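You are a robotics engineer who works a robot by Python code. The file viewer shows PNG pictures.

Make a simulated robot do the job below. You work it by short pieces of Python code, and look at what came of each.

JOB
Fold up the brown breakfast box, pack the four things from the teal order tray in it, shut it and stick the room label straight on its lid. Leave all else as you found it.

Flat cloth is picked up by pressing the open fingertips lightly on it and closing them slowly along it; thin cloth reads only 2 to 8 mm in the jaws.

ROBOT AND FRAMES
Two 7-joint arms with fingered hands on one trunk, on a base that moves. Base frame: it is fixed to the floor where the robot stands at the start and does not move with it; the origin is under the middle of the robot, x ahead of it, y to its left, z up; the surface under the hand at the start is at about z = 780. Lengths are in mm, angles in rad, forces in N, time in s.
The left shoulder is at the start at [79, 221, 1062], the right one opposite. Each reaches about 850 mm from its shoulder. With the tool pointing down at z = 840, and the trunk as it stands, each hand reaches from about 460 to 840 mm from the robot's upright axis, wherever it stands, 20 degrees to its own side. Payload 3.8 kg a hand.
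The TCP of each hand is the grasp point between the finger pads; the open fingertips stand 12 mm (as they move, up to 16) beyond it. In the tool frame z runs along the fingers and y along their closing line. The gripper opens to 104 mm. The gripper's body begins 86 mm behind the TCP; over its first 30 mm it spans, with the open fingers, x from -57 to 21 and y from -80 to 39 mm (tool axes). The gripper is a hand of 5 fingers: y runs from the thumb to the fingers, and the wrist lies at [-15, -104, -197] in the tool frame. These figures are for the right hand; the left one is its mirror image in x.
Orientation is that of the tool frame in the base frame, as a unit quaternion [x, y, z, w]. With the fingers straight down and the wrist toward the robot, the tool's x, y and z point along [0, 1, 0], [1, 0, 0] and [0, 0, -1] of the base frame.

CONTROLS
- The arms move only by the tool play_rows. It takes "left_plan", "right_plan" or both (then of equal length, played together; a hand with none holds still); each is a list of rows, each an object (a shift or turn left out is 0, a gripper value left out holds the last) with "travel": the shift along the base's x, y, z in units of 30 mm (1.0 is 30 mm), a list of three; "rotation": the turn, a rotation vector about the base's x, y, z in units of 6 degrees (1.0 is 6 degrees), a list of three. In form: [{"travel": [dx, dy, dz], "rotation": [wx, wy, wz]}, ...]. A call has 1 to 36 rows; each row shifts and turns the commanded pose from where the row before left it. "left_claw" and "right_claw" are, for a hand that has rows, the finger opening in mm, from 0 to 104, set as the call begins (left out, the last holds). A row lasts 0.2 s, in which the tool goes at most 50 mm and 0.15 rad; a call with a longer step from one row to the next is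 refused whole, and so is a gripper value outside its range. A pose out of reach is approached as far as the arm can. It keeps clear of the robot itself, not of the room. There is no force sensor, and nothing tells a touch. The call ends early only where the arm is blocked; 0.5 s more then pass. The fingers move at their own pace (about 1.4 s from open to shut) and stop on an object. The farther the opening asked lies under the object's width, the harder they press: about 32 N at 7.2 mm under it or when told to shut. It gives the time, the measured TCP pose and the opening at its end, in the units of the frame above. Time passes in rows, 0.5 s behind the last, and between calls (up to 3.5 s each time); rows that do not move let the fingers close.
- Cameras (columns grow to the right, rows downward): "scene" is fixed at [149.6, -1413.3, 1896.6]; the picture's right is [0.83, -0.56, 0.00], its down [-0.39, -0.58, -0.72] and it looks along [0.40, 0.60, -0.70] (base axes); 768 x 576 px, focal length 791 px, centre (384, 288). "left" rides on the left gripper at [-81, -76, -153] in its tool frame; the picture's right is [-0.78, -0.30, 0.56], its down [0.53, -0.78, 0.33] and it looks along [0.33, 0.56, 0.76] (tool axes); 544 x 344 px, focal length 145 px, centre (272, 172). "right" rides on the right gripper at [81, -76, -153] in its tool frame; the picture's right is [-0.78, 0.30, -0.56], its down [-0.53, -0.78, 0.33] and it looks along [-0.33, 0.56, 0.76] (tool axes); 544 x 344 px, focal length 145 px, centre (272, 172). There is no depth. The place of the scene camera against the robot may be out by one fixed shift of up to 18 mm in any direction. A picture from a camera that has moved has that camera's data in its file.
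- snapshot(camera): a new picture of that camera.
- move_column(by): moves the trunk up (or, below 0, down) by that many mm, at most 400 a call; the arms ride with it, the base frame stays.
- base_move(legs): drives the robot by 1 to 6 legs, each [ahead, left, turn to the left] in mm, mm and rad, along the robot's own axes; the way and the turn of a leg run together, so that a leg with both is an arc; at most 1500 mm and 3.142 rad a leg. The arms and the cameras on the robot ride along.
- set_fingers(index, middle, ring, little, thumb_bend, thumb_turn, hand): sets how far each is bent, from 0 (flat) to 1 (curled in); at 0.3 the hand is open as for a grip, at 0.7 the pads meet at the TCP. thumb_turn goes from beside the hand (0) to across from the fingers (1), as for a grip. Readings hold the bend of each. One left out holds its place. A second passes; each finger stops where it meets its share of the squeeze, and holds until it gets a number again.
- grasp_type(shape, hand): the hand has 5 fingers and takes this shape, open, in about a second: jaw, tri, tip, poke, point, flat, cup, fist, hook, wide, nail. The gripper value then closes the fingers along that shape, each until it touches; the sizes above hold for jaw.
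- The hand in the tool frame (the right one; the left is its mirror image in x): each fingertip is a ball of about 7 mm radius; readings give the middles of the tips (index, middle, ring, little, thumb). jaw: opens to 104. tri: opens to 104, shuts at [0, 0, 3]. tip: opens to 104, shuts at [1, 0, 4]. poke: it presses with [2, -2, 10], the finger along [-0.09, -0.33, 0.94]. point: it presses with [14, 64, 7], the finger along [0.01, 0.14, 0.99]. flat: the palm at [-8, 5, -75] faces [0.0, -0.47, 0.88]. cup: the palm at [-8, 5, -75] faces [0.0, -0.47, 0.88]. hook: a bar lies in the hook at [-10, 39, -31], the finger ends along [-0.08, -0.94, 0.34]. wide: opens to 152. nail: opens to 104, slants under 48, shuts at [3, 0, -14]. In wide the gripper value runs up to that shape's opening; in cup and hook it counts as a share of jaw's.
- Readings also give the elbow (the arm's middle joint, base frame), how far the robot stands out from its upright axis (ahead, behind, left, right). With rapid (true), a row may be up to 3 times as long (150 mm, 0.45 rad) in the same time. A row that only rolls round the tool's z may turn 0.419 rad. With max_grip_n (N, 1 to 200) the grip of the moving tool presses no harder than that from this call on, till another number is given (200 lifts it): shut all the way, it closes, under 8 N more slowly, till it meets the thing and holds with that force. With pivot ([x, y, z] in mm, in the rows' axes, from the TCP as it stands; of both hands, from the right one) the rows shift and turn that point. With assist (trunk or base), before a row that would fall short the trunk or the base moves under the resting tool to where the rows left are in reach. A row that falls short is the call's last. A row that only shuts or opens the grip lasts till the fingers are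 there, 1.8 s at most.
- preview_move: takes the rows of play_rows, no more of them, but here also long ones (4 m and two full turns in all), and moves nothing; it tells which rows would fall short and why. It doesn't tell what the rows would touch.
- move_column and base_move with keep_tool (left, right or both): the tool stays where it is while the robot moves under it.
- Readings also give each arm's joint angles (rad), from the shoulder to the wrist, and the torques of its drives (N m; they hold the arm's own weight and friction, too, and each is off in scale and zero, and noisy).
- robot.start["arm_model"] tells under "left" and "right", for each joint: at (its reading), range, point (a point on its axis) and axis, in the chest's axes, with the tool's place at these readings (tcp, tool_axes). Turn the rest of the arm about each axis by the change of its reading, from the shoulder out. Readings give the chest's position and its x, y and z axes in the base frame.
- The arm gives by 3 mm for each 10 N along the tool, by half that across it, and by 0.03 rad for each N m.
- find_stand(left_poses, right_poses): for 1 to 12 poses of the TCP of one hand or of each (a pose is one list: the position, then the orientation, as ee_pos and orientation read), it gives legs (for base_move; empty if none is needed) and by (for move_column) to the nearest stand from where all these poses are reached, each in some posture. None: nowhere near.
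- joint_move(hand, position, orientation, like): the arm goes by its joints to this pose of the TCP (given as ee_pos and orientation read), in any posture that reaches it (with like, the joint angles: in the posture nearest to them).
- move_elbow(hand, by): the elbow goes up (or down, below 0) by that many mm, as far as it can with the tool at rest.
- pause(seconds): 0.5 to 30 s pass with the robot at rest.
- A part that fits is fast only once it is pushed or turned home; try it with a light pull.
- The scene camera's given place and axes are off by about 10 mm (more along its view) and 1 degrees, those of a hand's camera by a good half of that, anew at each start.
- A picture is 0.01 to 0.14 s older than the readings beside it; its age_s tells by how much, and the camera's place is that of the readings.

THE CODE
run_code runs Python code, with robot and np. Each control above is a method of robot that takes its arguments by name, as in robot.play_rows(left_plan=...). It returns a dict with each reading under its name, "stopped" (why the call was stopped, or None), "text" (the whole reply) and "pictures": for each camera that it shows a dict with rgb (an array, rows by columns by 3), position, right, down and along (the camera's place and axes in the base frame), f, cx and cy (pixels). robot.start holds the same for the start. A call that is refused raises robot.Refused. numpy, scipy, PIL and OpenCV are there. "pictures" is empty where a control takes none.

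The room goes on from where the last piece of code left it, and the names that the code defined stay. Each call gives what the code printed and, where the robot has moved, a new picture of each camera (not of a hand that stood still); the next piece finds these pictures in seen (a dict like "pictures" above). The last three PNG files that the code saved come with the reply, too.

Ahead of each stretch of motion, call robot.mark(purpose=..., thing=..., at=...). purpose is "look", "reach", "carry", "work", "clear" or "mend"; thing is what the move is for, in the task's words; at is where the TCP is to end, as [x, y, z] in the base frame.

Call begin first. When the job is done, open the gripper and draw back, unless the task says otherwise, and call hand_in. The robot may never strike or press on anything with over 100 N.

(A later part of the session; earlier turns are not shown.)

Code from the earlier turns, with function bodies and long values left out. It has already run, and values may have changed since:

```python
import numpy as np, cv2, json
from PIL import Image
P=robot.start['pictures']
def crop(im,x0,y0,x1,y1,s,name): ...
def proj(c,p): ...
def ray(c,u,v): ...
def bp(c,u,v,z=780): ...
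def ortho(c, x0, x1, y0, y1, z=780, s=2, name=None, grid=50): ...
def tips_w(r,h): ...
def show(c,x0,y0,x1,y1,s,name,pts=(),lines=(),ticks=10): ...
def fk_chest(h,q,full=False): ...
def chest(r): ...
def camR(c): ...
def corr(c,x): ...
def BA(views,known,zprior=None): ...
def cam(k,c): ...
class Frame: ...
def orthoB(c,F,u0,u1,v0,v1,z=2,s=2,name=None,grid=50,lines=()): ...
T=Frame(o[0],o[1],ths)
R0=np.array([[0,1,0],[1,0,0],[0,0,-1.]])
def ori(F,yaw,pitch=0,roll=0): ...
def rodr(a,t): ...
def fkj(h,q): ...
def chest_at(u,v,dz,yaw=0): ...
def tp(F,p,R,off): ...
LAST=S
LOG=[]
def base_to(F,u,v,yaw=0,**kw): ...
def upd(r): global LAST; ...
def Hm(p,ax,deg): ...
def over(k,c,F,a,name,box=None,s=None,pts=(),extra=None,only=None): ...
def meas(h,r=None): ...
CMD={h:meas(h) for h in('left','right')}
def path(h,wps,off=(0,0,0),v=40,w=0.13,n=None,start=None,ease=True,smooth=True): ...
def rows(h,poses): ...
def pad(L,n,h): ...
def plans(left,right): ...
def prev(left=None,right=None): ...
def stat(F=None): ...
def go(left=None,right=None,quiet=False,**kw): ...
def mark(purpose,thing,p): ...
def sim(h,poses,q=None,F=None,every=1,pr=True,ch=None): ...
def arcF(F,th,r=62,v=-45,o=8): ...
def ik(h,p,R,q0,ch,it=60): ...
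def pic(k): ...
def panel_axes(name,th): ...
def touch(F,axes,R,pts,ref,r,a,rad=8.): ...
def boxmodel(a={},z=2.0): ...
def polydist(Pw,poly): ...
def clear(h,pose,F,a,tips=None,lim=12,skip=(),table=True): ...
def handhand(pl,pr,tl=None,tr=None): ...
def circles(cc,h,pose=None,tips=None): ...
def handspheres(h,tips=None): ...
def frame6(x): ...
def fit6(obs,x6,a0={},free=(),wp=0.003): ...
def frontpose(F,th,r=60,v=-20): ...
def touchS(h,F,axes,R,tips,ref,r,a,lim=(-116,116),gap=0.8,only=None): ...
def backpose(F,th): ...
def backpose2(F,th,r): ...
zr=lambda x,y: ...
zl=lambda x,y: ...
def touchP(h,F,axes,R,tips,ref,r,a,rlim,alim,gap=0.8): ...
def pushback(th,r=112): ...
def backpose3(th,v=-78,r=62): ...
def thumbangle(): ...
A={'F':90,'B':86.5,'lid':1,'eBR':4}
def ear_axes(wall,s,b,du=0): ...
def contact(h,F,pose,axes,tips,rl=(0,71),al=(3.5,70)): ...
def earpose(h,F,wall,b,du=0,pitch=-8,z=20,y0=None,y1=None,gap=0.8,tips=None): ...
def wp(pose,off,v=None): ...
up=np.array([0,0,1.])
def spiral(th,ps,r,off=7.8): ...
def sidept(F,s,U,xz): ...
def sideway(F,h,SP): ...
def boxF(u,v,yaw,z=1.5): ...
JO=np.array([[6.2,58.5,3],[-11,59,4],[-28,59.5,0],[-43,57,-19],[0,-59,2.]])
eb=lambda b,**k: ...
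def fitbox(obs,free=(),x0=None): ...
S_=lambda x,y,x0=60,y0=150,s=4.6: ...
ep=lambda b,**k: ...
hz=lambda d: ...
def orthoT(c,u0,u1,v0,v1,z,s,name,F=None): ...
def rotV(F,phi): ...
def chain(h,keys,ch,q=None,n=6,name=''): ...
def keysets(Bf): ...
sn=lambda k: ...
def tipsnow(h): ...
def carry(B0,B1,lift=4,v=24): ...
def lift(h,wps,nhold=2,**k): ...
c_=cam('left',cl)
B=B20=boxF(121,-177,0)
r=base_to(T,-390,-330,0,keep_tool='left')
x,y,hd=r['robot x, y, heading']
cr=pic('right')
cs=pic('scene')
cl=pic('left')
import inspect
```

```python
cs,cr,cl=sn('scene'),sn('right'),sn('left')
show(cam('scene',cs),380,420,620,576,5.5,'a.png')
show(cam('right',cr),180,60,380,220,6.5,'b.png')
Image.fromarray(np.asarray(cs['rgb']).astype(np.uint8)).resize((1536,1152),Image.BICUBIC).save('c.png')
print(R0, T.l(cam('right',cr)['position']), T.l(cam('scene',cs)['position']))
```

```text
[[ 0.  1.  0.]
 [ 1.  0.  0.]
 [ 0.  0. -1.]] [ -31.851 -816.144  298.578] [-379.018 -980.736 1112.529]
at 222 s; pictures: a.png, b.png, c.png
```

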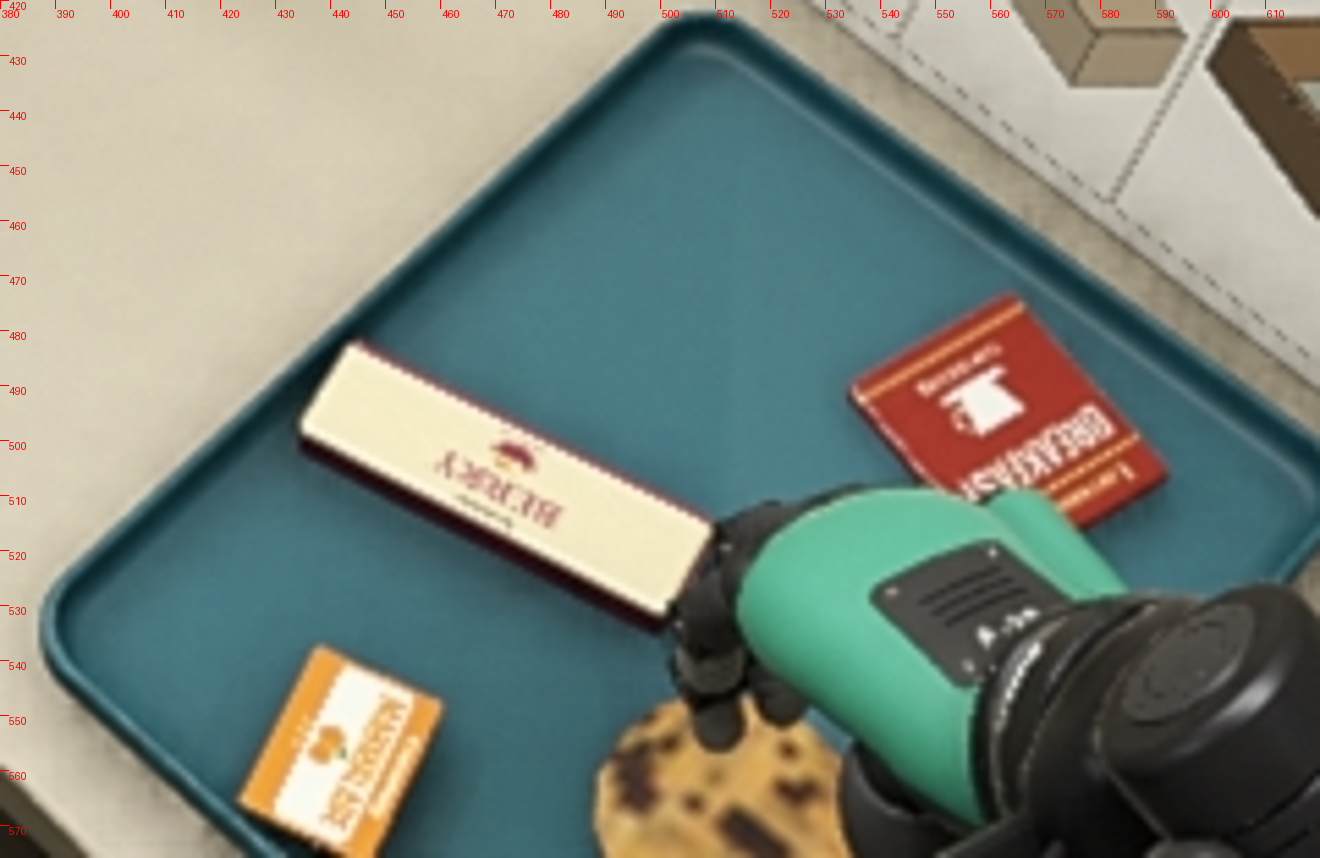

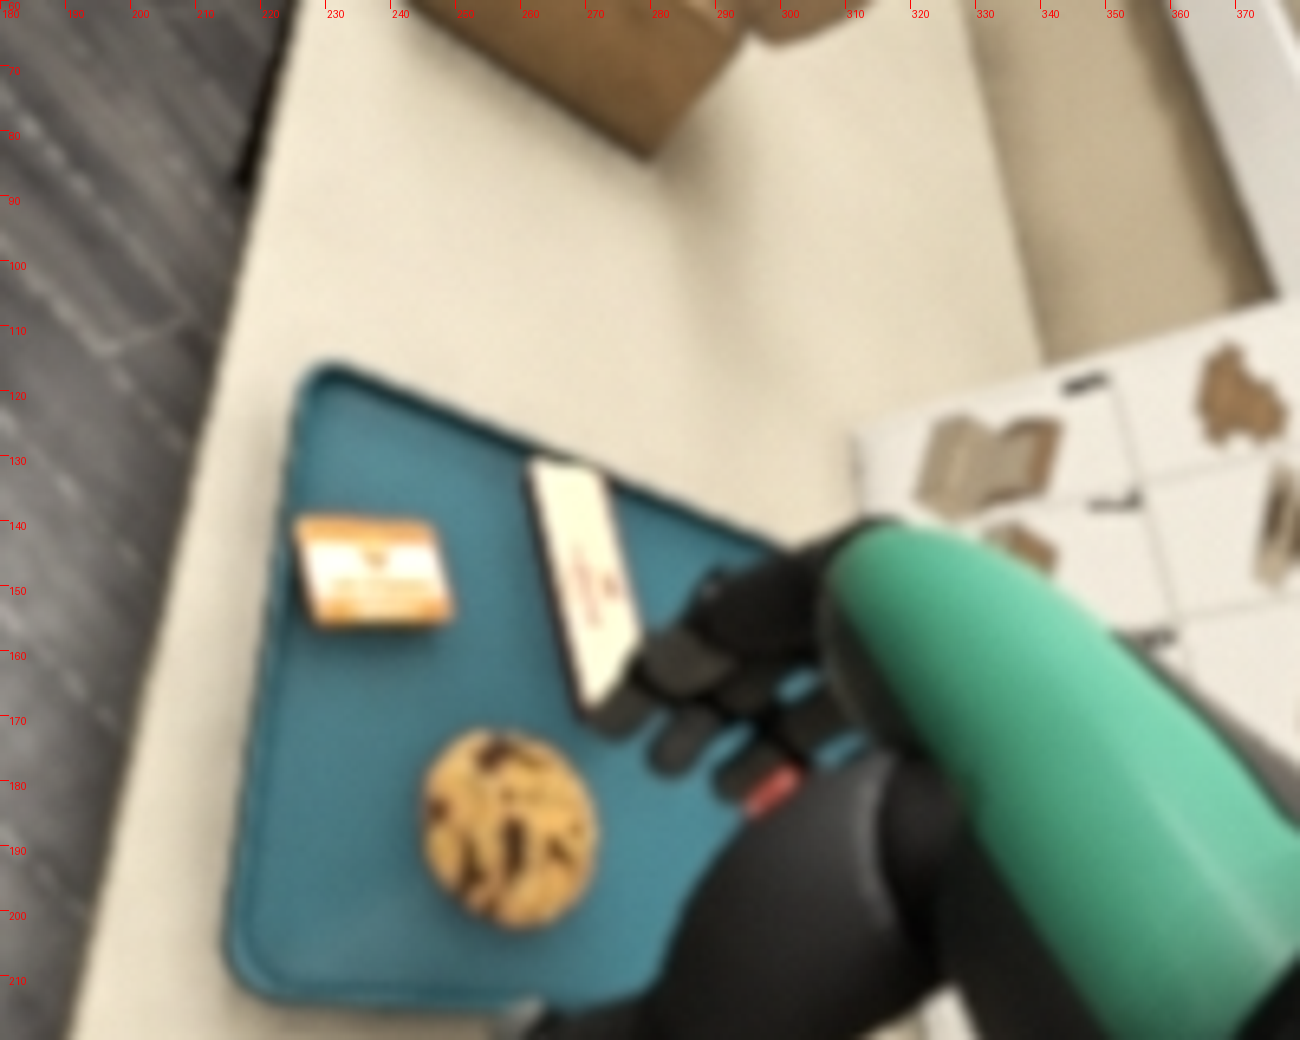

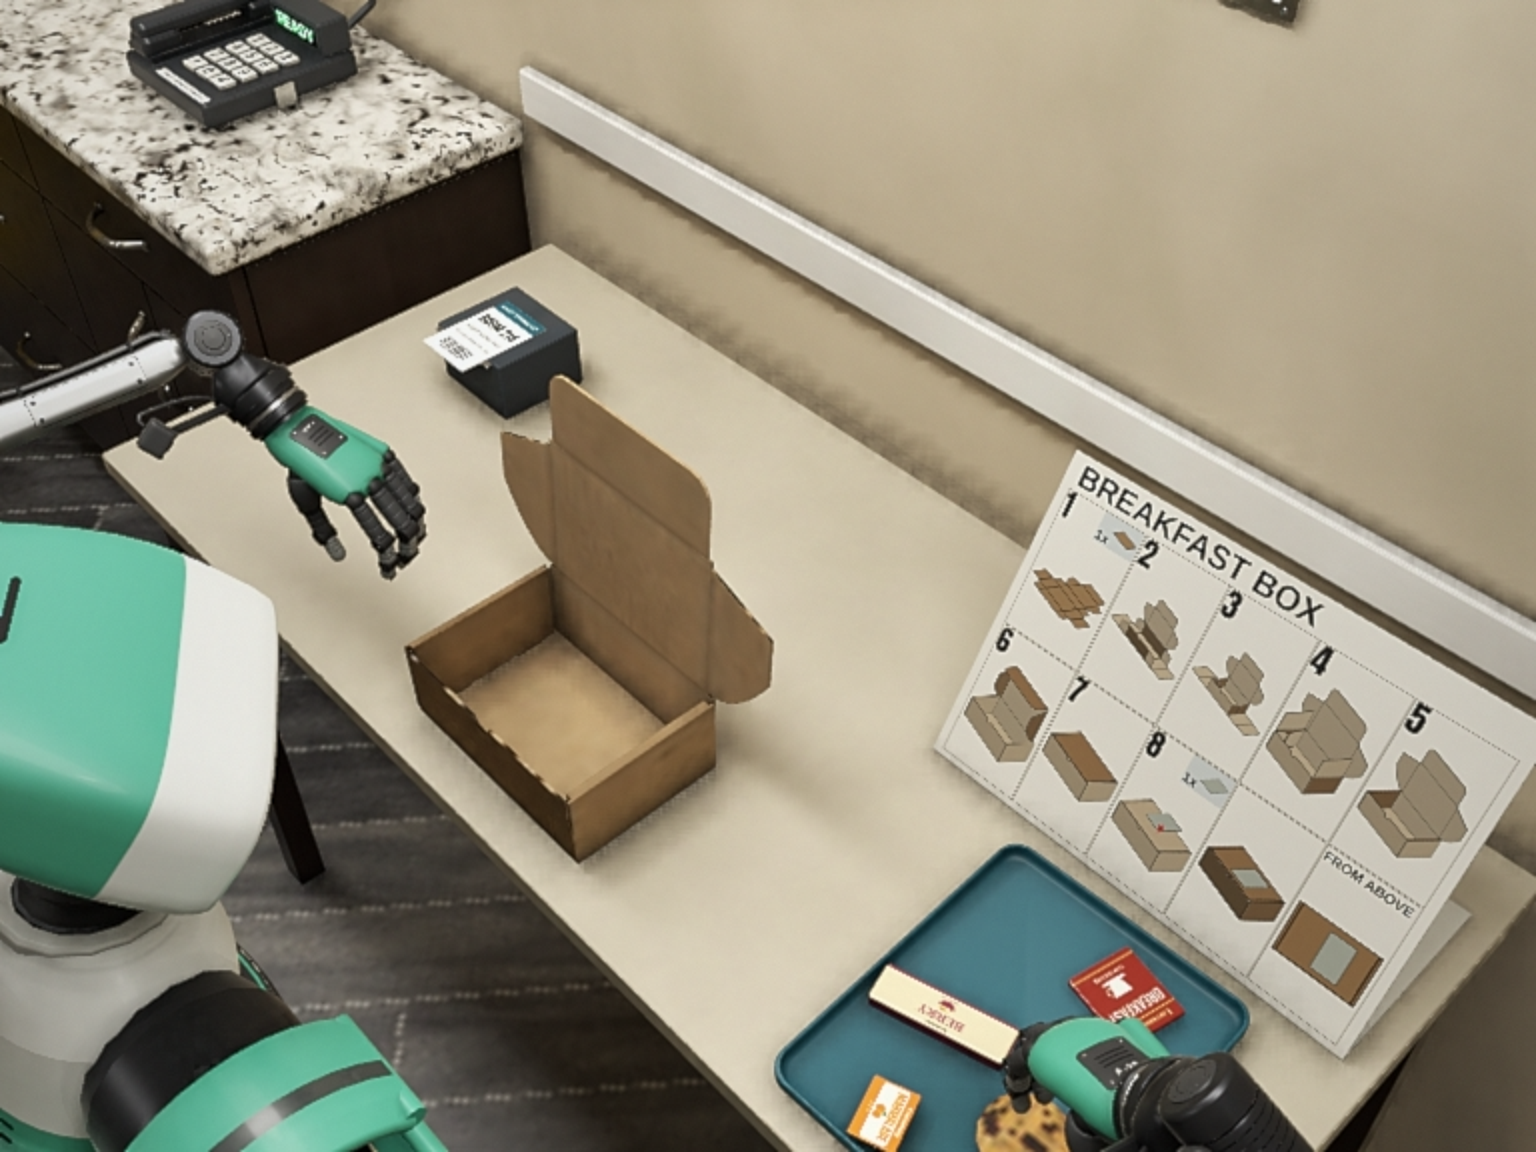

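```python
Cs,Cr,Cl=cam('scene',cs),cam('right',cr),cam('left',cl)
def tri(obs):
    A_=np.zeros((3,3));b=np.zeros(3)
    for c,(x,y) in obs:
        d=ray(c,x,y);M=np.eye(3)-np.outer(d,d);A_+=M;b+=M@c['position']
    p=np.linalg.solve(A_,b)
    return p,[ (proj(c,p)-np.array(q)).round(1).tolist() for c,q in obs]
Sa=lambda x,y:(380+x/5.5,420+y/5.5);Sb=lambda x,y:(180+x/6.5,60+y/6.5)
for nm,o in dict(barNL=[(Cs,Sa(299,427)),(Cr,Sb(527,457))],barFL=[(Cs,Sa(352,339)),(Cr,Sb(600,467))],barNR=[(Cs,Sa(665,617)),(Cr,Sb(588,712))],
   mNL=[(Cs,Sa(238,800)),(Cr,Sb(293,517))],mFL=[(Cs,Sa(320,645)),(Cr,Sb(430,521))],mFR=[(Cs,Sa(444,703)),(Cr,Sb(456,620))]).items():
    p,e=tri(o);print(nm,T.l(p).round(1),e, 'z22:',[T.l(bp(c,*q,802)).round(1)[:2].tolist() for c,q in o])
show(Cl,255,35,325,105,14,'a.png')
print(T.l(Cl['position']))
for z in(6,10,14):
  print(z,'cookie',T.l(bp(Cr,*Sb(508,828),780+z)).round(1),T.l(bp(Cs,*Sa(728,815),780+z)).round(1),'tea',[T.l(bp(Cs,*Sa(*q),780+z)).round(1)[:2].tolist() for q in[(848,388),(1012,292),(1169,472)]])
```

```text
barNL [ 116.5 -559.4   27.4] [[-1.9, 1.8], [1.5, 0.3]] z22: [[123.3, -557.2], [114.9, -555.3]]
barFL [ 149.  -550.4   29.2] [[-1.2, 0.8], [0.7, 0.3]] z22: [[154.8, -547.8], [151.3, -543.4]]
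barNR [ 150.  -665.2   23.1] [[-2.2, 0.8], [1.2, 0.8]] z22: [[153.9, -666.3], [147.2, -663.3]]
mNL [  26.9 -627.1   30.1] [[-0.5, 1.4], [0.9, -0.2]] z22: [[31.9, -623.5], [26.8, -622.8]]
mFL [  73.2 -611.6   32.8] [[-0.7, 1.0], [0.7, 0.0]] z22: [[79.6, -607.5], [75.6, -604.0]]
mFR [  89.7 -642.7   23.7] [[-0.5, 0.6], [0.5, 0.1]] z22: [[91.6, -642.1], [89.3, -641.9]]
[-48.125  79.491 271.9  ]
6 cookie [ 123.6 -710.4    6. ] [ 130.1 -711.     6. ] tea [[254.9, -650.8], [315.0, -663.6], [299.9, -730.5]]
10 cookie [ 121.4 -711.9   10. ] [ 128.3 -712.    10. ] tea [[252.6, -652.0], [312.5, -664.7], [297.4, -731.4]]
14 cookie [ 119.3 -713.3   14. ] [ 126.4 -713.    14. ] tea [[250.3, -653.2], [310.0, -665.9], [295.0, -732.3]]
at 222 s; pictures: a.png
```

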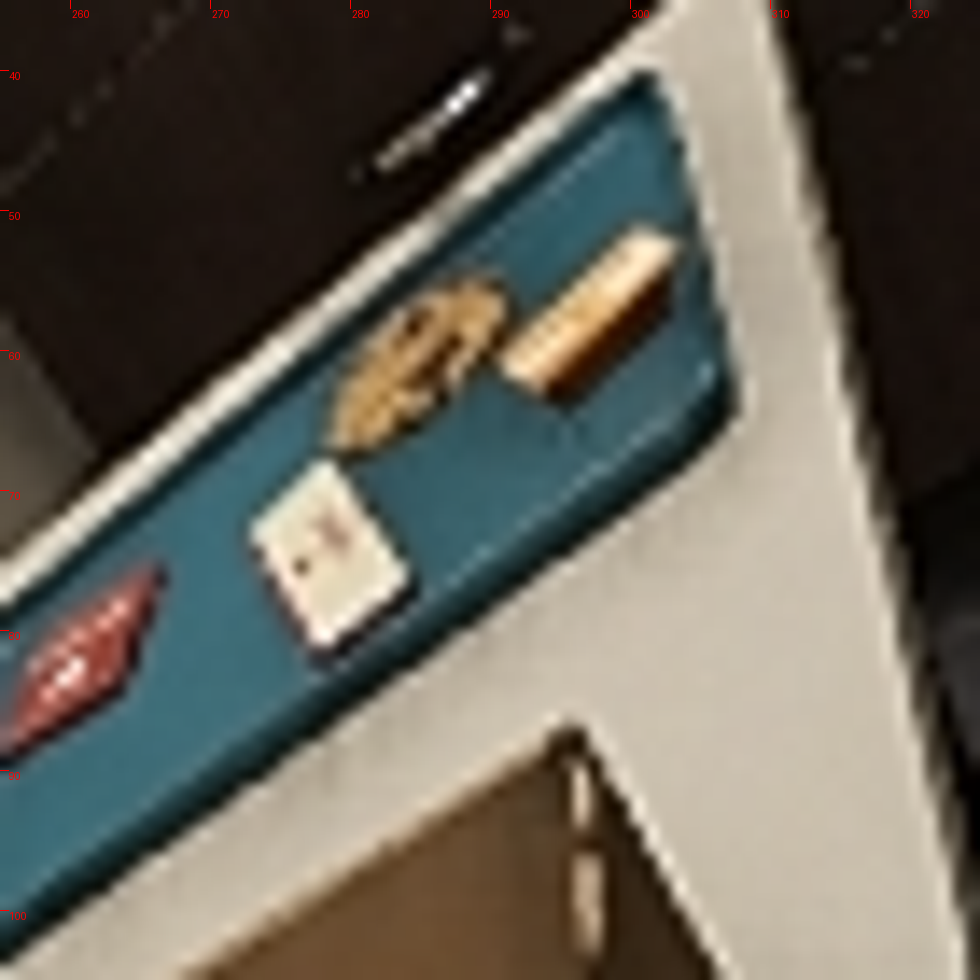

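```python
Sl=lambda x,y:(255+x/14,35+y/14)
for nm,o in dict(barNL=[(Cs,Sa(299,427)),(Cr,Sb(527,457)),(Cl,Sl(412,578))],barFL=[(Cs,Sa(352,339)),(Cr,Sb(600,467)),(Cl,Sl(320,652))],barNR=[(Cs,Sa(665,617)),(Cr,Sb(588,712)),(Cl,Sl(325,455))],barFR=[(Cs,Sa(714,528)),(Cl,Sl(248,525))],
   mNL=[(Cs,Sa(238,800)),(Cr,Sb(293,517)),(Cl,Sl(682,240))],mFL=[(Cs,Sa(320,645)),(Cr,Sb(430,521)),(Cl,Sl(540,392))],mFR=[(Cs,Sa(444,703)),(Cr,Sb(456,620)),(Cl,Sl(495,362))],mNR=[(Cr,Sb(315,626)),(Cl,Sl(645,225))],
   cookie=[(Cs,Sa(728,815)),(Cr,Sb(508,828)),(Cl,Sl(420,355))],teaC=[(Cs,Sa(1008,430)),(Cl,Sl(75,655))]).items():
    p,e=tri(o);print(nm,T.l(p).round(1),e)
# older start pictures of the tray for floor height
print([ (k,type(v)) for k,v in P.items()] if isinstance(P,dict) else type(P))
print(np.round(JO,1))
```

```text
barNL [ 122.5 -552.8   17.4] [[-2.5, 0.0], [1.6, 1.2], [0.5, -0.3]]
barFL [ 154.5 -544.2   19.9] [[-1.9, -0.6], [0.5, 1.0], [0.1, -0.2]]
barNR [ 154.7 -662.9   18.8] [[-1.7, -0.8], [1.8, 1.0], [0.9, -0.1]]
barFR [ 187.4 -656.9   19.6] [[0.6, -1.0], [0.4, -0.1]]
mNL [  31.4 -622.1   20.5] [[-1.0, 0.1], [1.9, 0.8], [0.8, -0.5]]
mFL [  79.8 -603.7   18.4] [[-1.8, -0.6], [1.0, 1.2], [0.3, -0.4]]
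mFR [  93.3 -640.    18.4] [[-0.4, -0.5], [0.9, 0.4], [0.6, -0.2]]
mNR [  43.5 -657.7   16.9] [[1.2, 0.2], [0.6, -0.3]]
cookie [ 126.9 -711.3    9. ] [[-1.1, 0.6], [1.8, 0.3], [0.6, -0.1]]
teaC [ 276.7 -691.5    9.5] [[0.3, -0.7], [0.2, -0.0]]
[('scene', <class 'dict'>), ('right', <class 'dict'>), ('left', <class 'dict'>)]
[[  6.2  58.5   3. ]
 [-11.   59.    4. ]
 [-28.   59.5   0. ]
 [-43.   57.  -19. ]
 [  0.  -59.    2. ]]
at 222 s; pictures: none, as the robot has not moved
```

```python
seen_w={}
for r in LOG:
    if 'right_fingertips' in r and 'right_bend' in r:
        b=r['right_bend']
        if max(b[:5])-min(b[:5])<0.05 and b[5]>0.95: seen_w[round(r['right_gripper_width']/4)*4]=(b,np.round(r['right_fingertips'],1).tolist())
for k in sorted(seen_w): print(k,seen_w[k])
Rb=ori(T,16);pb=T.w([154.5,-604,16.5])+Rb@[3,0,0]
Pr=path('right',[(T.w([135,-640,110]),ori(T,30)),(pb+up*45,Rb),(pb,Rb,16)],v=40)
print(len(Pr));prev(right=Pr)
for U,V in[(5,60),(-35,3),(15,-45)]:
    pose=(B.w([U,V,14]),ori(B,90));print(U,V,clear('right',pose,B,A,lim=20,skip=('floor',),table=False))
print(list(boxmodel(A).keys()))
```

```text
8 ([0.68, 0.7, 0.69, 0.7, 0.67, 1.0], [[6.6, 10.8, 3.6], [-11.7, 9.6, 1.7], [-27.7, 9.8, -0.7], [-40.9, 9.6, -12.5], [0.6, -8.5, 1.2]])
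12 ([0.68, 0.7, 0.69, 0.7, 0.66, 1.0], [[5.5, 10.4, 3.0], [-10.9, 10.1, 1.8], [-27.3, 10.2, -1.0], [-42.0, 9.9, -11.9], [0.6, -8.5, 1.2]])
64 ([0.46, 0.47, 0.46, 0.46, 0.45, 0.99], [[5.3, 38.9, 3.9], [-10.7, 38.1, 3.9], [-28.2, 39.3, -0.8], [-42.1, 41.3, -11.9], [-0.4, -38.9, 2.6]])
96 ([0.3, 0.3, 0.3, 0.3, 0.35, 0.97], [[6.2, 59.3, 3.2], [-10.3, 59.3, 5.3], [-27.4, 59.3, -0.5], [-42.7, 57.5, -18.9], [0.0, -59.4, 1.4]])
104 ([0.3, 0.3, 0.3, 0.3, 0.3, 0.97], [[5.6, 58.0, 3.3], [-10.6, 59.0, 4.0], [-28.7, 59.0, -0.4], [-42.6, 56.9, -19.6], [0.1, -58.4, 1.5]])
12
every row is in reach
right fingertips at the last pose, as now bent (base frame): [[639.0, -941.0, 792.0], [646.0, -956.0, 792.0], [654.0, -971.0, 796.0], [662.0, -983.0, 808.0], [572.0, -979.0, 793.0]]
5 60 mid/eBL:-9 ring/IL:-9 mid/IL:-8 mid/OL:-8 ring/eBL:-6 idx/IL:-5 ring/OL:-4 idx/eFL:1
-35 3 
15 -45 wrist/dR:-0 lit/lid:13 lit/B:13 litT/B:14 palm/lid:14 th/IR:17 palm/B:18 thT/IR:19
['floor', 'F', 'B', 'lid', 'tuck', 'eFL', 'eBL', 'dL', 'OL', 'IL', 'slotL-41', 'slotL41', 'eFR', 'eBR', 'dR', 'OR', 'IR', 'slotR-41', 'slotR41']
at 222 s; pictures: scene
```

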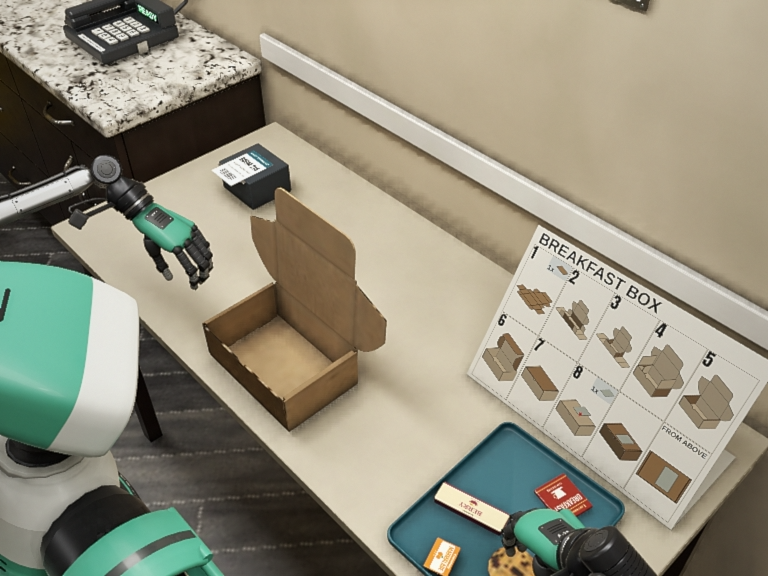

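```python
mark('reach','berry bar in the teal order tray',pb)
go(right=Pr)
cs,cr=pic('scene'),pic('right')
show(cam('scene',cs),380,420,620,576,5,'a.png')
show(cam('right',cr),170,90,370,260,6,'b.png',pts=list(tips_w(LAST,'right')))
```

```text
left tcp [ 58.3  17.  134.6] err [-0.1  0.2 -0.1] rot [ 0.  -0.1  0.1] w 46.0 bend [0.52, 0.52, 0.52, 0.52, 0.52, 1.0] 
   q [1.665, 1.621, -1.351, 1.805, 2.292, -1.255, -1.124] elb [-300.  179.  292.] 
   tips [[63.3, -13.8, 135.1], [79.4, -8.5, 135.7], [95.0, -2.2, 137.8], [108.7, 2.9, 151.5], [47.2, 46.6, 126.6]]
right tcp [ 154.9 -600.4   16.2] err [ 1.2  0.7 -0.3] rot [0.  0.  0.1] w 63.7 bend [0.46, 0.47, 0.46, 0.46, 0.45, 0.99] 
   q [1.712, 1.29, -1.676, 1.981, 1.127, -0.827, 0.576] elb [-209. -830.  274.] 
   tips [[190.8, -584.6, 12.3], [194.5, -600.1, 12.3], [200.5, -616.6, 17.0], [206.3, -629.4, 28.1], [117.6, -611.6, 13.6]]
at 224 s; pictures: scene, right, a.png, b.png
```

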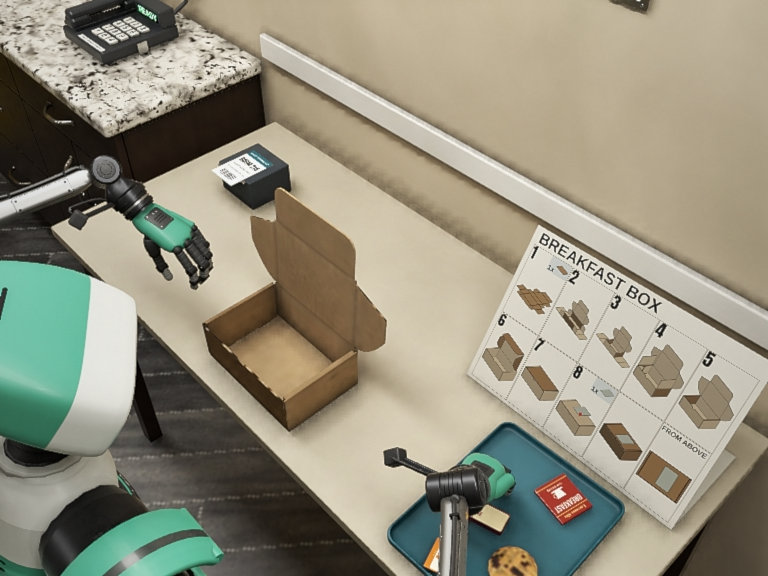

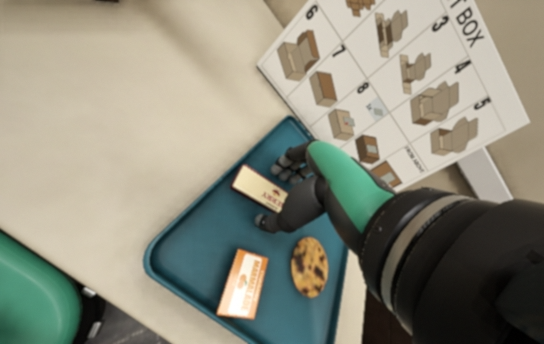

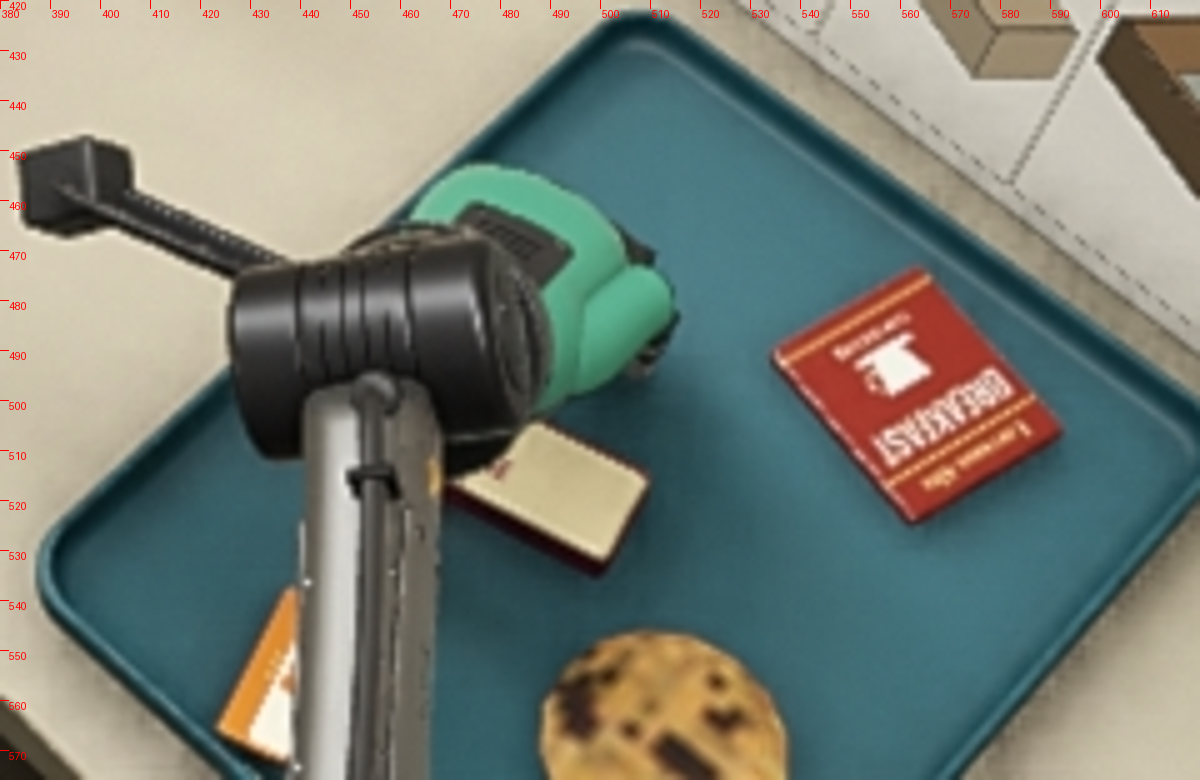

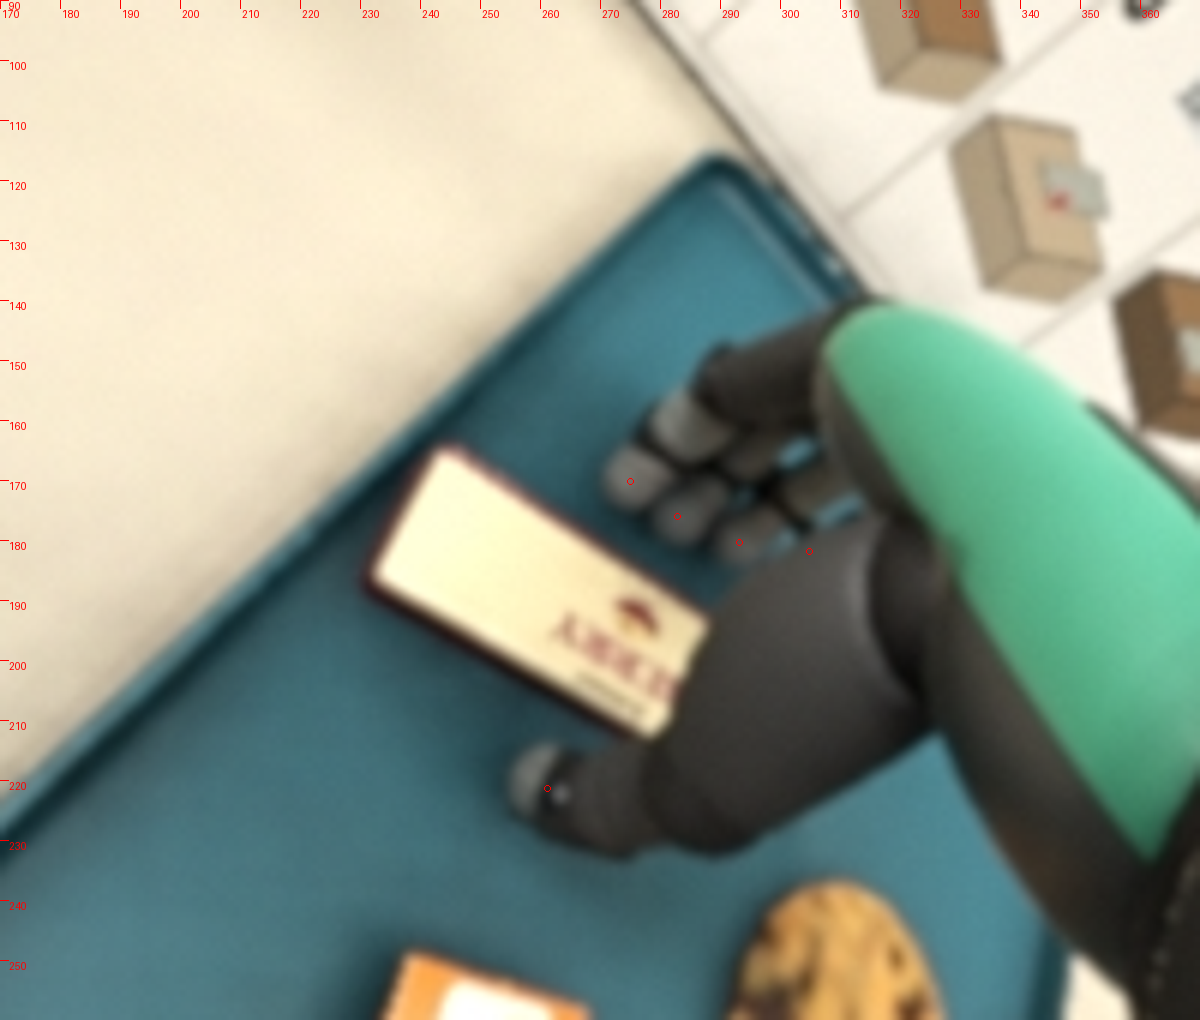

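```python
cr1=cr;cs1=cs
go(right=[CMD['right']],right_claw=0,max_grip_n=14)
cr=pic('right')
show(cam('right',cr),200,130,340,260,7,'a.png',pts=list(tips_w(LAST,'right')))
show(cam('right',cr1),130,210,370,344,6,'b.png')
```

```text
left tcp [ 58.3  17.  134.6] err [-0.1  0.2 -0.1] rot [ 0.  -0.1  0.1] w 46.0 bend [0.52, 0.52, 0.52, 0.52, 0.52, 1.0] 
   q [1.665, 1.621, -1.351, 1.805, 2.292, -1.255, -1.124] elb [-300.  179.  292.] 
   tips [[63.3, -13.8, 135.1], [79.4, -8.5, 135.7], [95.0, -2.2, 137.8], [108.7, 2.9, 151.5], [47.2, 46.6, 126.6]]
right tcp [ 154.9 -600.5   16.4] err [ 1.2  0.6 -0.1] rot [0.  0.  0.1] w 30.0 bend [0.6, 0.61, 0.62, 0.65, 0.56, 1.0] 
   q [1.712, 1.29, -1.676, 1.983, 1.127, -0.827, 0.574] elb [-209. -830.  274.] 
   tips [[172.8, -588.9, 12.7], [175.2, -606.3, 12.1], [179.8, -622.9, 15.4], [181.7, -637.4, 28.0], [128.6, -606.7, 13.5]]
at 226 s; pictures: scene, right, a.png, b.png
```

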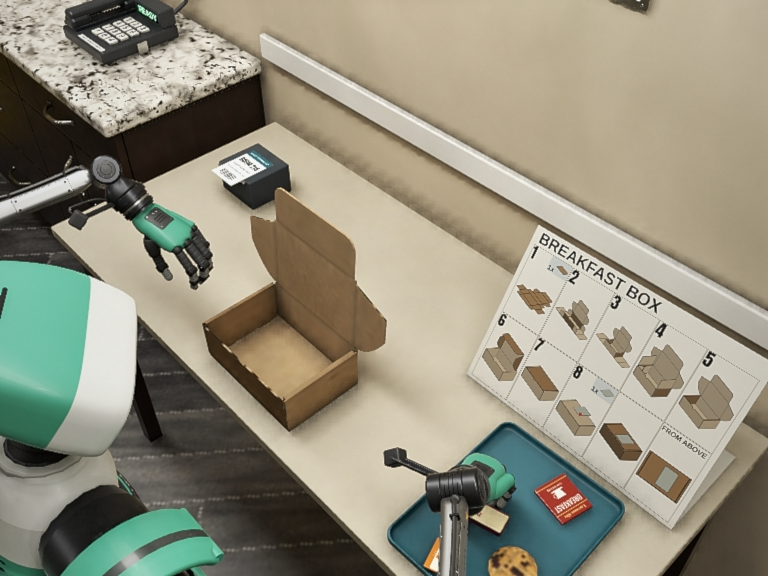

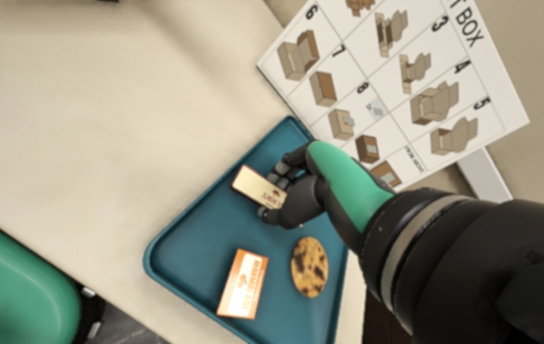

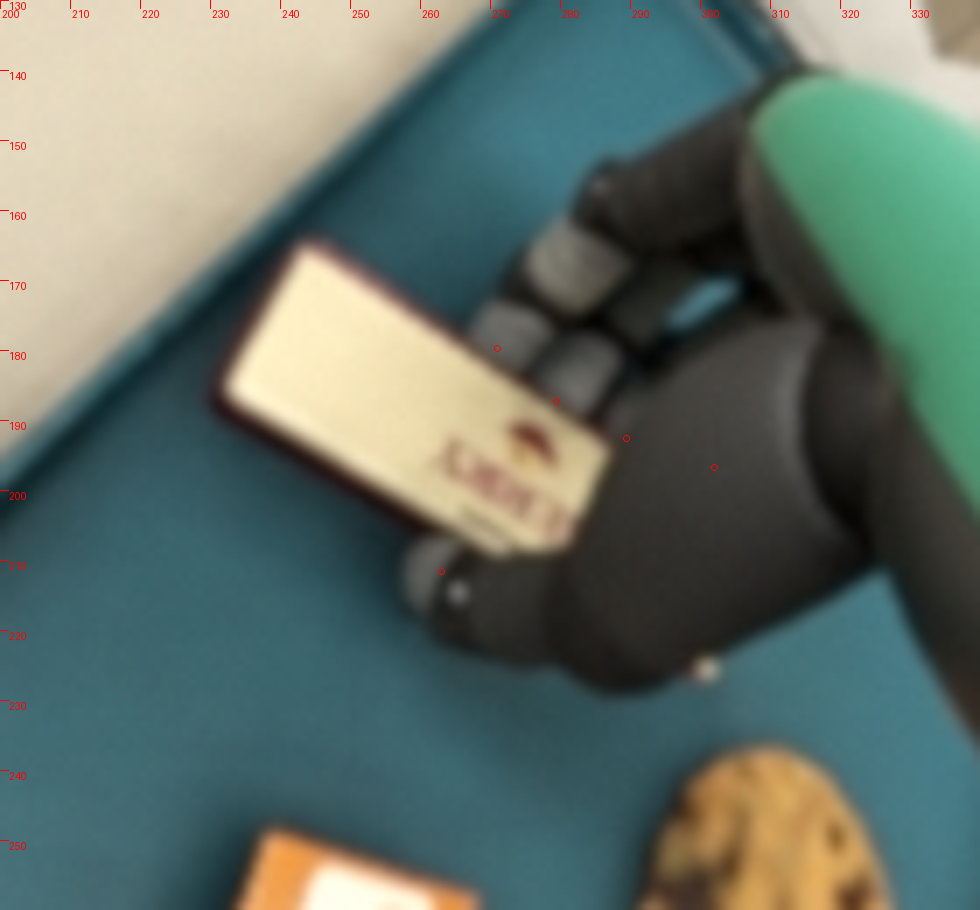

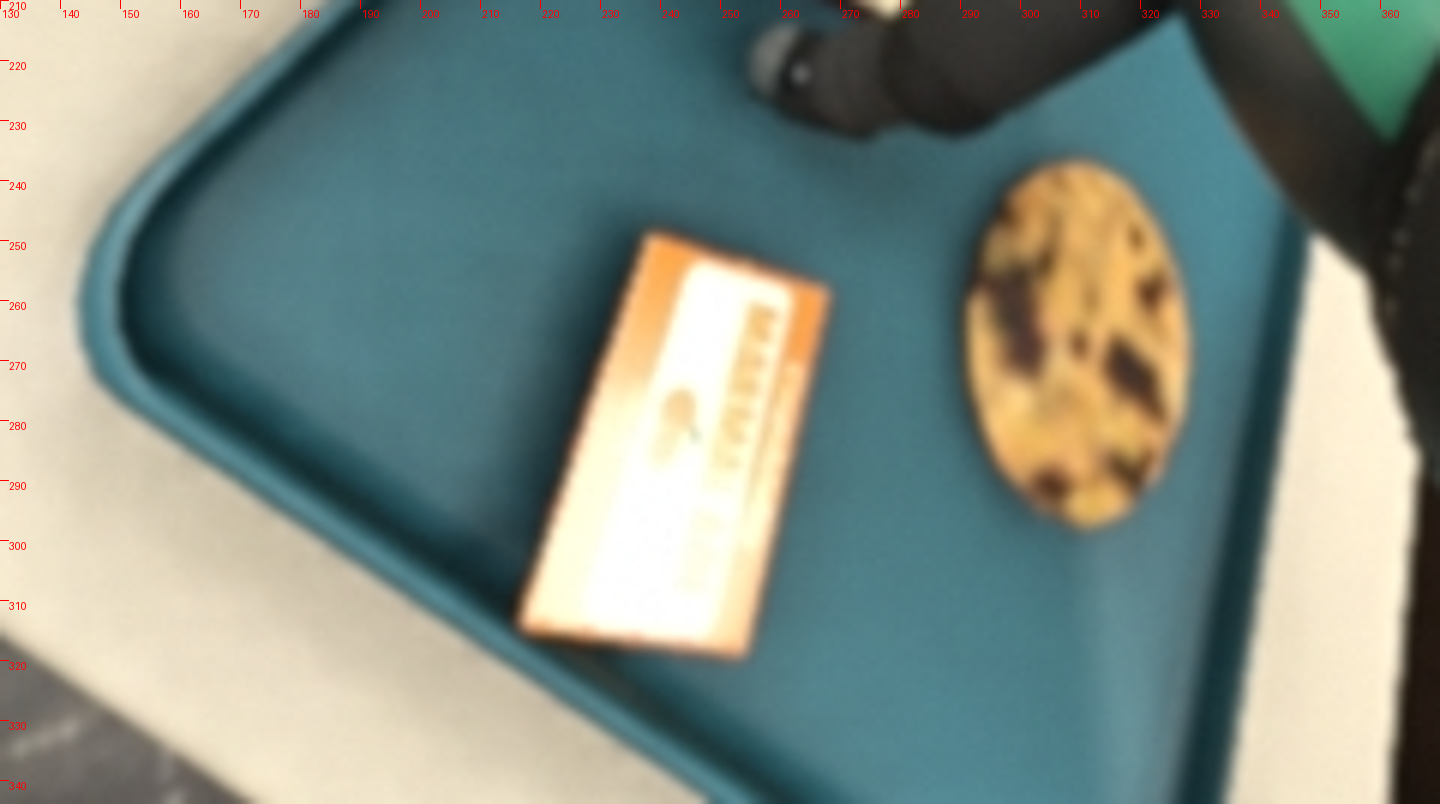

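```python
Sc=lambda x,y:(130+x/6,210+y/6);Cr1=cam('right',cr1)
for nm,o in dict(mNL=[(Cs,Sa(238,800)),(Cr,Sb(293,517)),(Cl,Sl(682,240)),(Cr1,Sc(516,630))],mFL=[(Cs,Sa(320,645)),(Cr,Sb(430,521)),(Cl,Sl(540,392)),(Cr1,Sc(647,230))],mFR=[(Cs,Sa(444,703)),(Cr,Sb(456,620)),(Cl,Sl(495,362)),(Cr1,Sc(832,290))],mNR=[(Cr,Sb(315,626)),(Cl,Sl(645,225)),(Cr1,Sc(747,659))],
   cookie=[(Cs,Sa(728,815)),(Cr,Sb(508,828)),(Cl,Sl(420,355)),(Cr1,Sc(1080,330))]).items():
    p,e=tri(o);print(nm,T.l(p).round(1),e)
def jaw(w):
    y=w/2+7;return np.array([[5.5,y,4],[-10.8,y,4],[-28,y+.5,-.5],[-42,y+2,-12],[0,-y,2.6]])
def chk(h,Pl,F=None,tips=None,lim=14,step=1,skip=('floor',)):
    for i,q in list(enumerate(Pl))[::step]:
        s=clear(h,q,F or B,A,tips,lim=lim,skip=skip,table=False)
        if s: print(i,(F or B).l(q[0]).round(),s)
Rp=ori(B,88);pp=B.w([-4,52,14.3])
p0,Ra=CMD['right']
Pr=path('right',[(p0+up*35,Ra,22),(T.w([125,-520,115]),ori(T,35)),(T.w([100,-300,135]),ori(T,72)),(pp+up*112+B.R@[-3,-12,0],Rp),(pp+up*70,Rp,30),(pp+up*12,Rp,25),(pp,Rp,8)],v=44)
print(len(Pr));prev(right=Pr);chk('right',Pr);print(clear('right',Pr[-1],B,A,jaw(44),lim=15,skip=('floor',),table=False))
print(np.round([B.l(q[0]) for q in Pr]).tolist())
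```

```text
mNL [  31.2 -622.    20.5] [[-1.1, 0.1], [1.8, 0.7], [0.8, -0.5], [0.7, -0.6]]
mFL [  79.2 -604.2   18.7] [[-1.9, -0.3], [0.8, 1.2], [0.4, -0.6], [0.5, -1.7]]
mFR [  92.6 -640.6   18.9] [[-0.4, -0.1], [0.7, 0.5], [0.7, -0.5], [0.3, -1.8]]
mNR [  43.4 -658.4   17.4] [[1.2, 0.4], [0.6, -0.5], [-0.7, -0.7]]
cookie [ 126.4 -711.1    8.6] [[-1.4, 0.9], [1.6, 0.2], [0.7, -0.0], [0.9, -0.8]]
21
every row is in reach
right fingertips at the last pose, as now bent (base frame): [[488.0, -479.0, 791.0], [505.0, -477.0, 791.0], [522.0, -476.0, 794.0], [538.0, -477.0, 807.0], [499.0, -525.0, 792.0]]
16 [-4. 52. 66.] mid/IL:9
17 [-4. 52. 41.] mid/IL:4 mid/eBL:10 ring/IL:10 mid/OL:10 idx/IL:11
18 [-4. 52. 25.] mid/IL:4 mid/eBL:8 ring/IL:10 mid/OL:10 idx/IL:11 mid/eFL:13 ring/eBL:14
19 [-4. 52. 16.] mid/IL:4 mid/eBL:8 ring/IL:10 mid/OL:10 idx/IL:11 mid/eFL:13 ring/eBL:14
20 [-4. 52. 14.] mid/IL:4 mid/eBL:8 ring/IL:10 mid/OL:10 idx/IL:11 mid/eFL:13 ring/eBL:14
mid/IL:-1 mid/eBL:2 ring/IL:4 mid/OL:5 ring/eBL:7 idx/IL:8 mid/eFL:10 ring/OL:10
[[33.0, -424.0, 25.0], [33.0, -424.0, 45.0], [29.0, -415.0, 69.0], [16.0, -382.0, 96.0], [4.0, -345.0, 113.0], [-3.0, -310.0, 119.0], [-10.0, -271.0, 125.0], [-16.0, -231.0, 129.0], [-20.0, -189.0, 132.0], [-21.0, -147.0, 133.0], [-20.0, -106.0, 133.0], [-17.0, -59.0, 133.0], [-13.0, -11.0, 131.0], [-9.0, 26.0, 129.0], [-6.0, 43.0, 123.0], [-4.0, 51.0, 93.0], [-4.0, 52.0, 66.0], [-4.0, 52.0, 41.0], [-4.0, 52.0, 25.0], [-4.0, 52.0, 16.0], [-4.0, 52.0, 14.0]]
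at 226 s; pictures: scene
```

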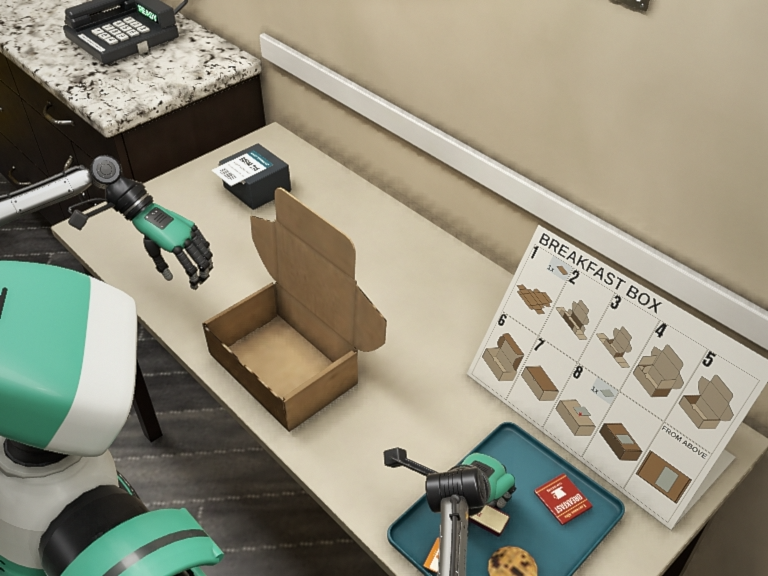

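```python
pp=B.w([-3,47,14.3])
Pr=path('right',[(p0+up*35,Ra,22),(T.w([125,-520,115]),ori(T,35)),(T.w([100,-300,135]),ori(T,72)),(pp+up*112+B.R@[-3,-14,0],Rp),(pp+up*92,Rp,25)],v=44)
mark('carry','berry bar into the box',pp)
go(right=Pr)
cs,cr=pic('scene'),pic('right')
over('scene',cs,B,A,'a.png',box=(170,170,410,440),s=4)
over('right',cr,B,A,'b.png',box=(120,40,420,300),s=4)
```

```text
left tcp [ 58.5  17.2 134.7] err [0.2 0.4 0. ] rot [ 0.  -0.1  0.1] w 46.0 bend [0.52, 0.52, 0.52, 0.52, 0.52, 1.0] 
   q [1.672, 1.623, -1.344, 1.808, 2.292, -1.262, -1.119] elb [-299.  179.  287.] 
   tips [[63.6, -13.7, 135.2], [79.6, -8.3, 135.8], [95.2, -2.1, 137.9], [108.9, 3.0, 151.6], [47.5, 46.8, 126.7]]
right tcp [ 117.7 -129.7  109.3] err [-0.3  0.3  1.5] rot [ 0.2 -0.   0. ] w 27.3 bend [0.6, 0.61, 0.62, 0.66, 0.56, 1.0] 
   q [1.822, -0.005, -1.513, 1.178, 1.803, -1.023, -0.419] elb [ -23. -526.  290.] 
   tips [[112.2, -109.1, 105.7], [129.5, -112.2, 105.1], [146.8, -112.9, 109.4], [160.9, -116.2, 121.0], [116.7, -156.4, 105.9]]
at 230 s; pictures: scene, right, a.png, b.png
```

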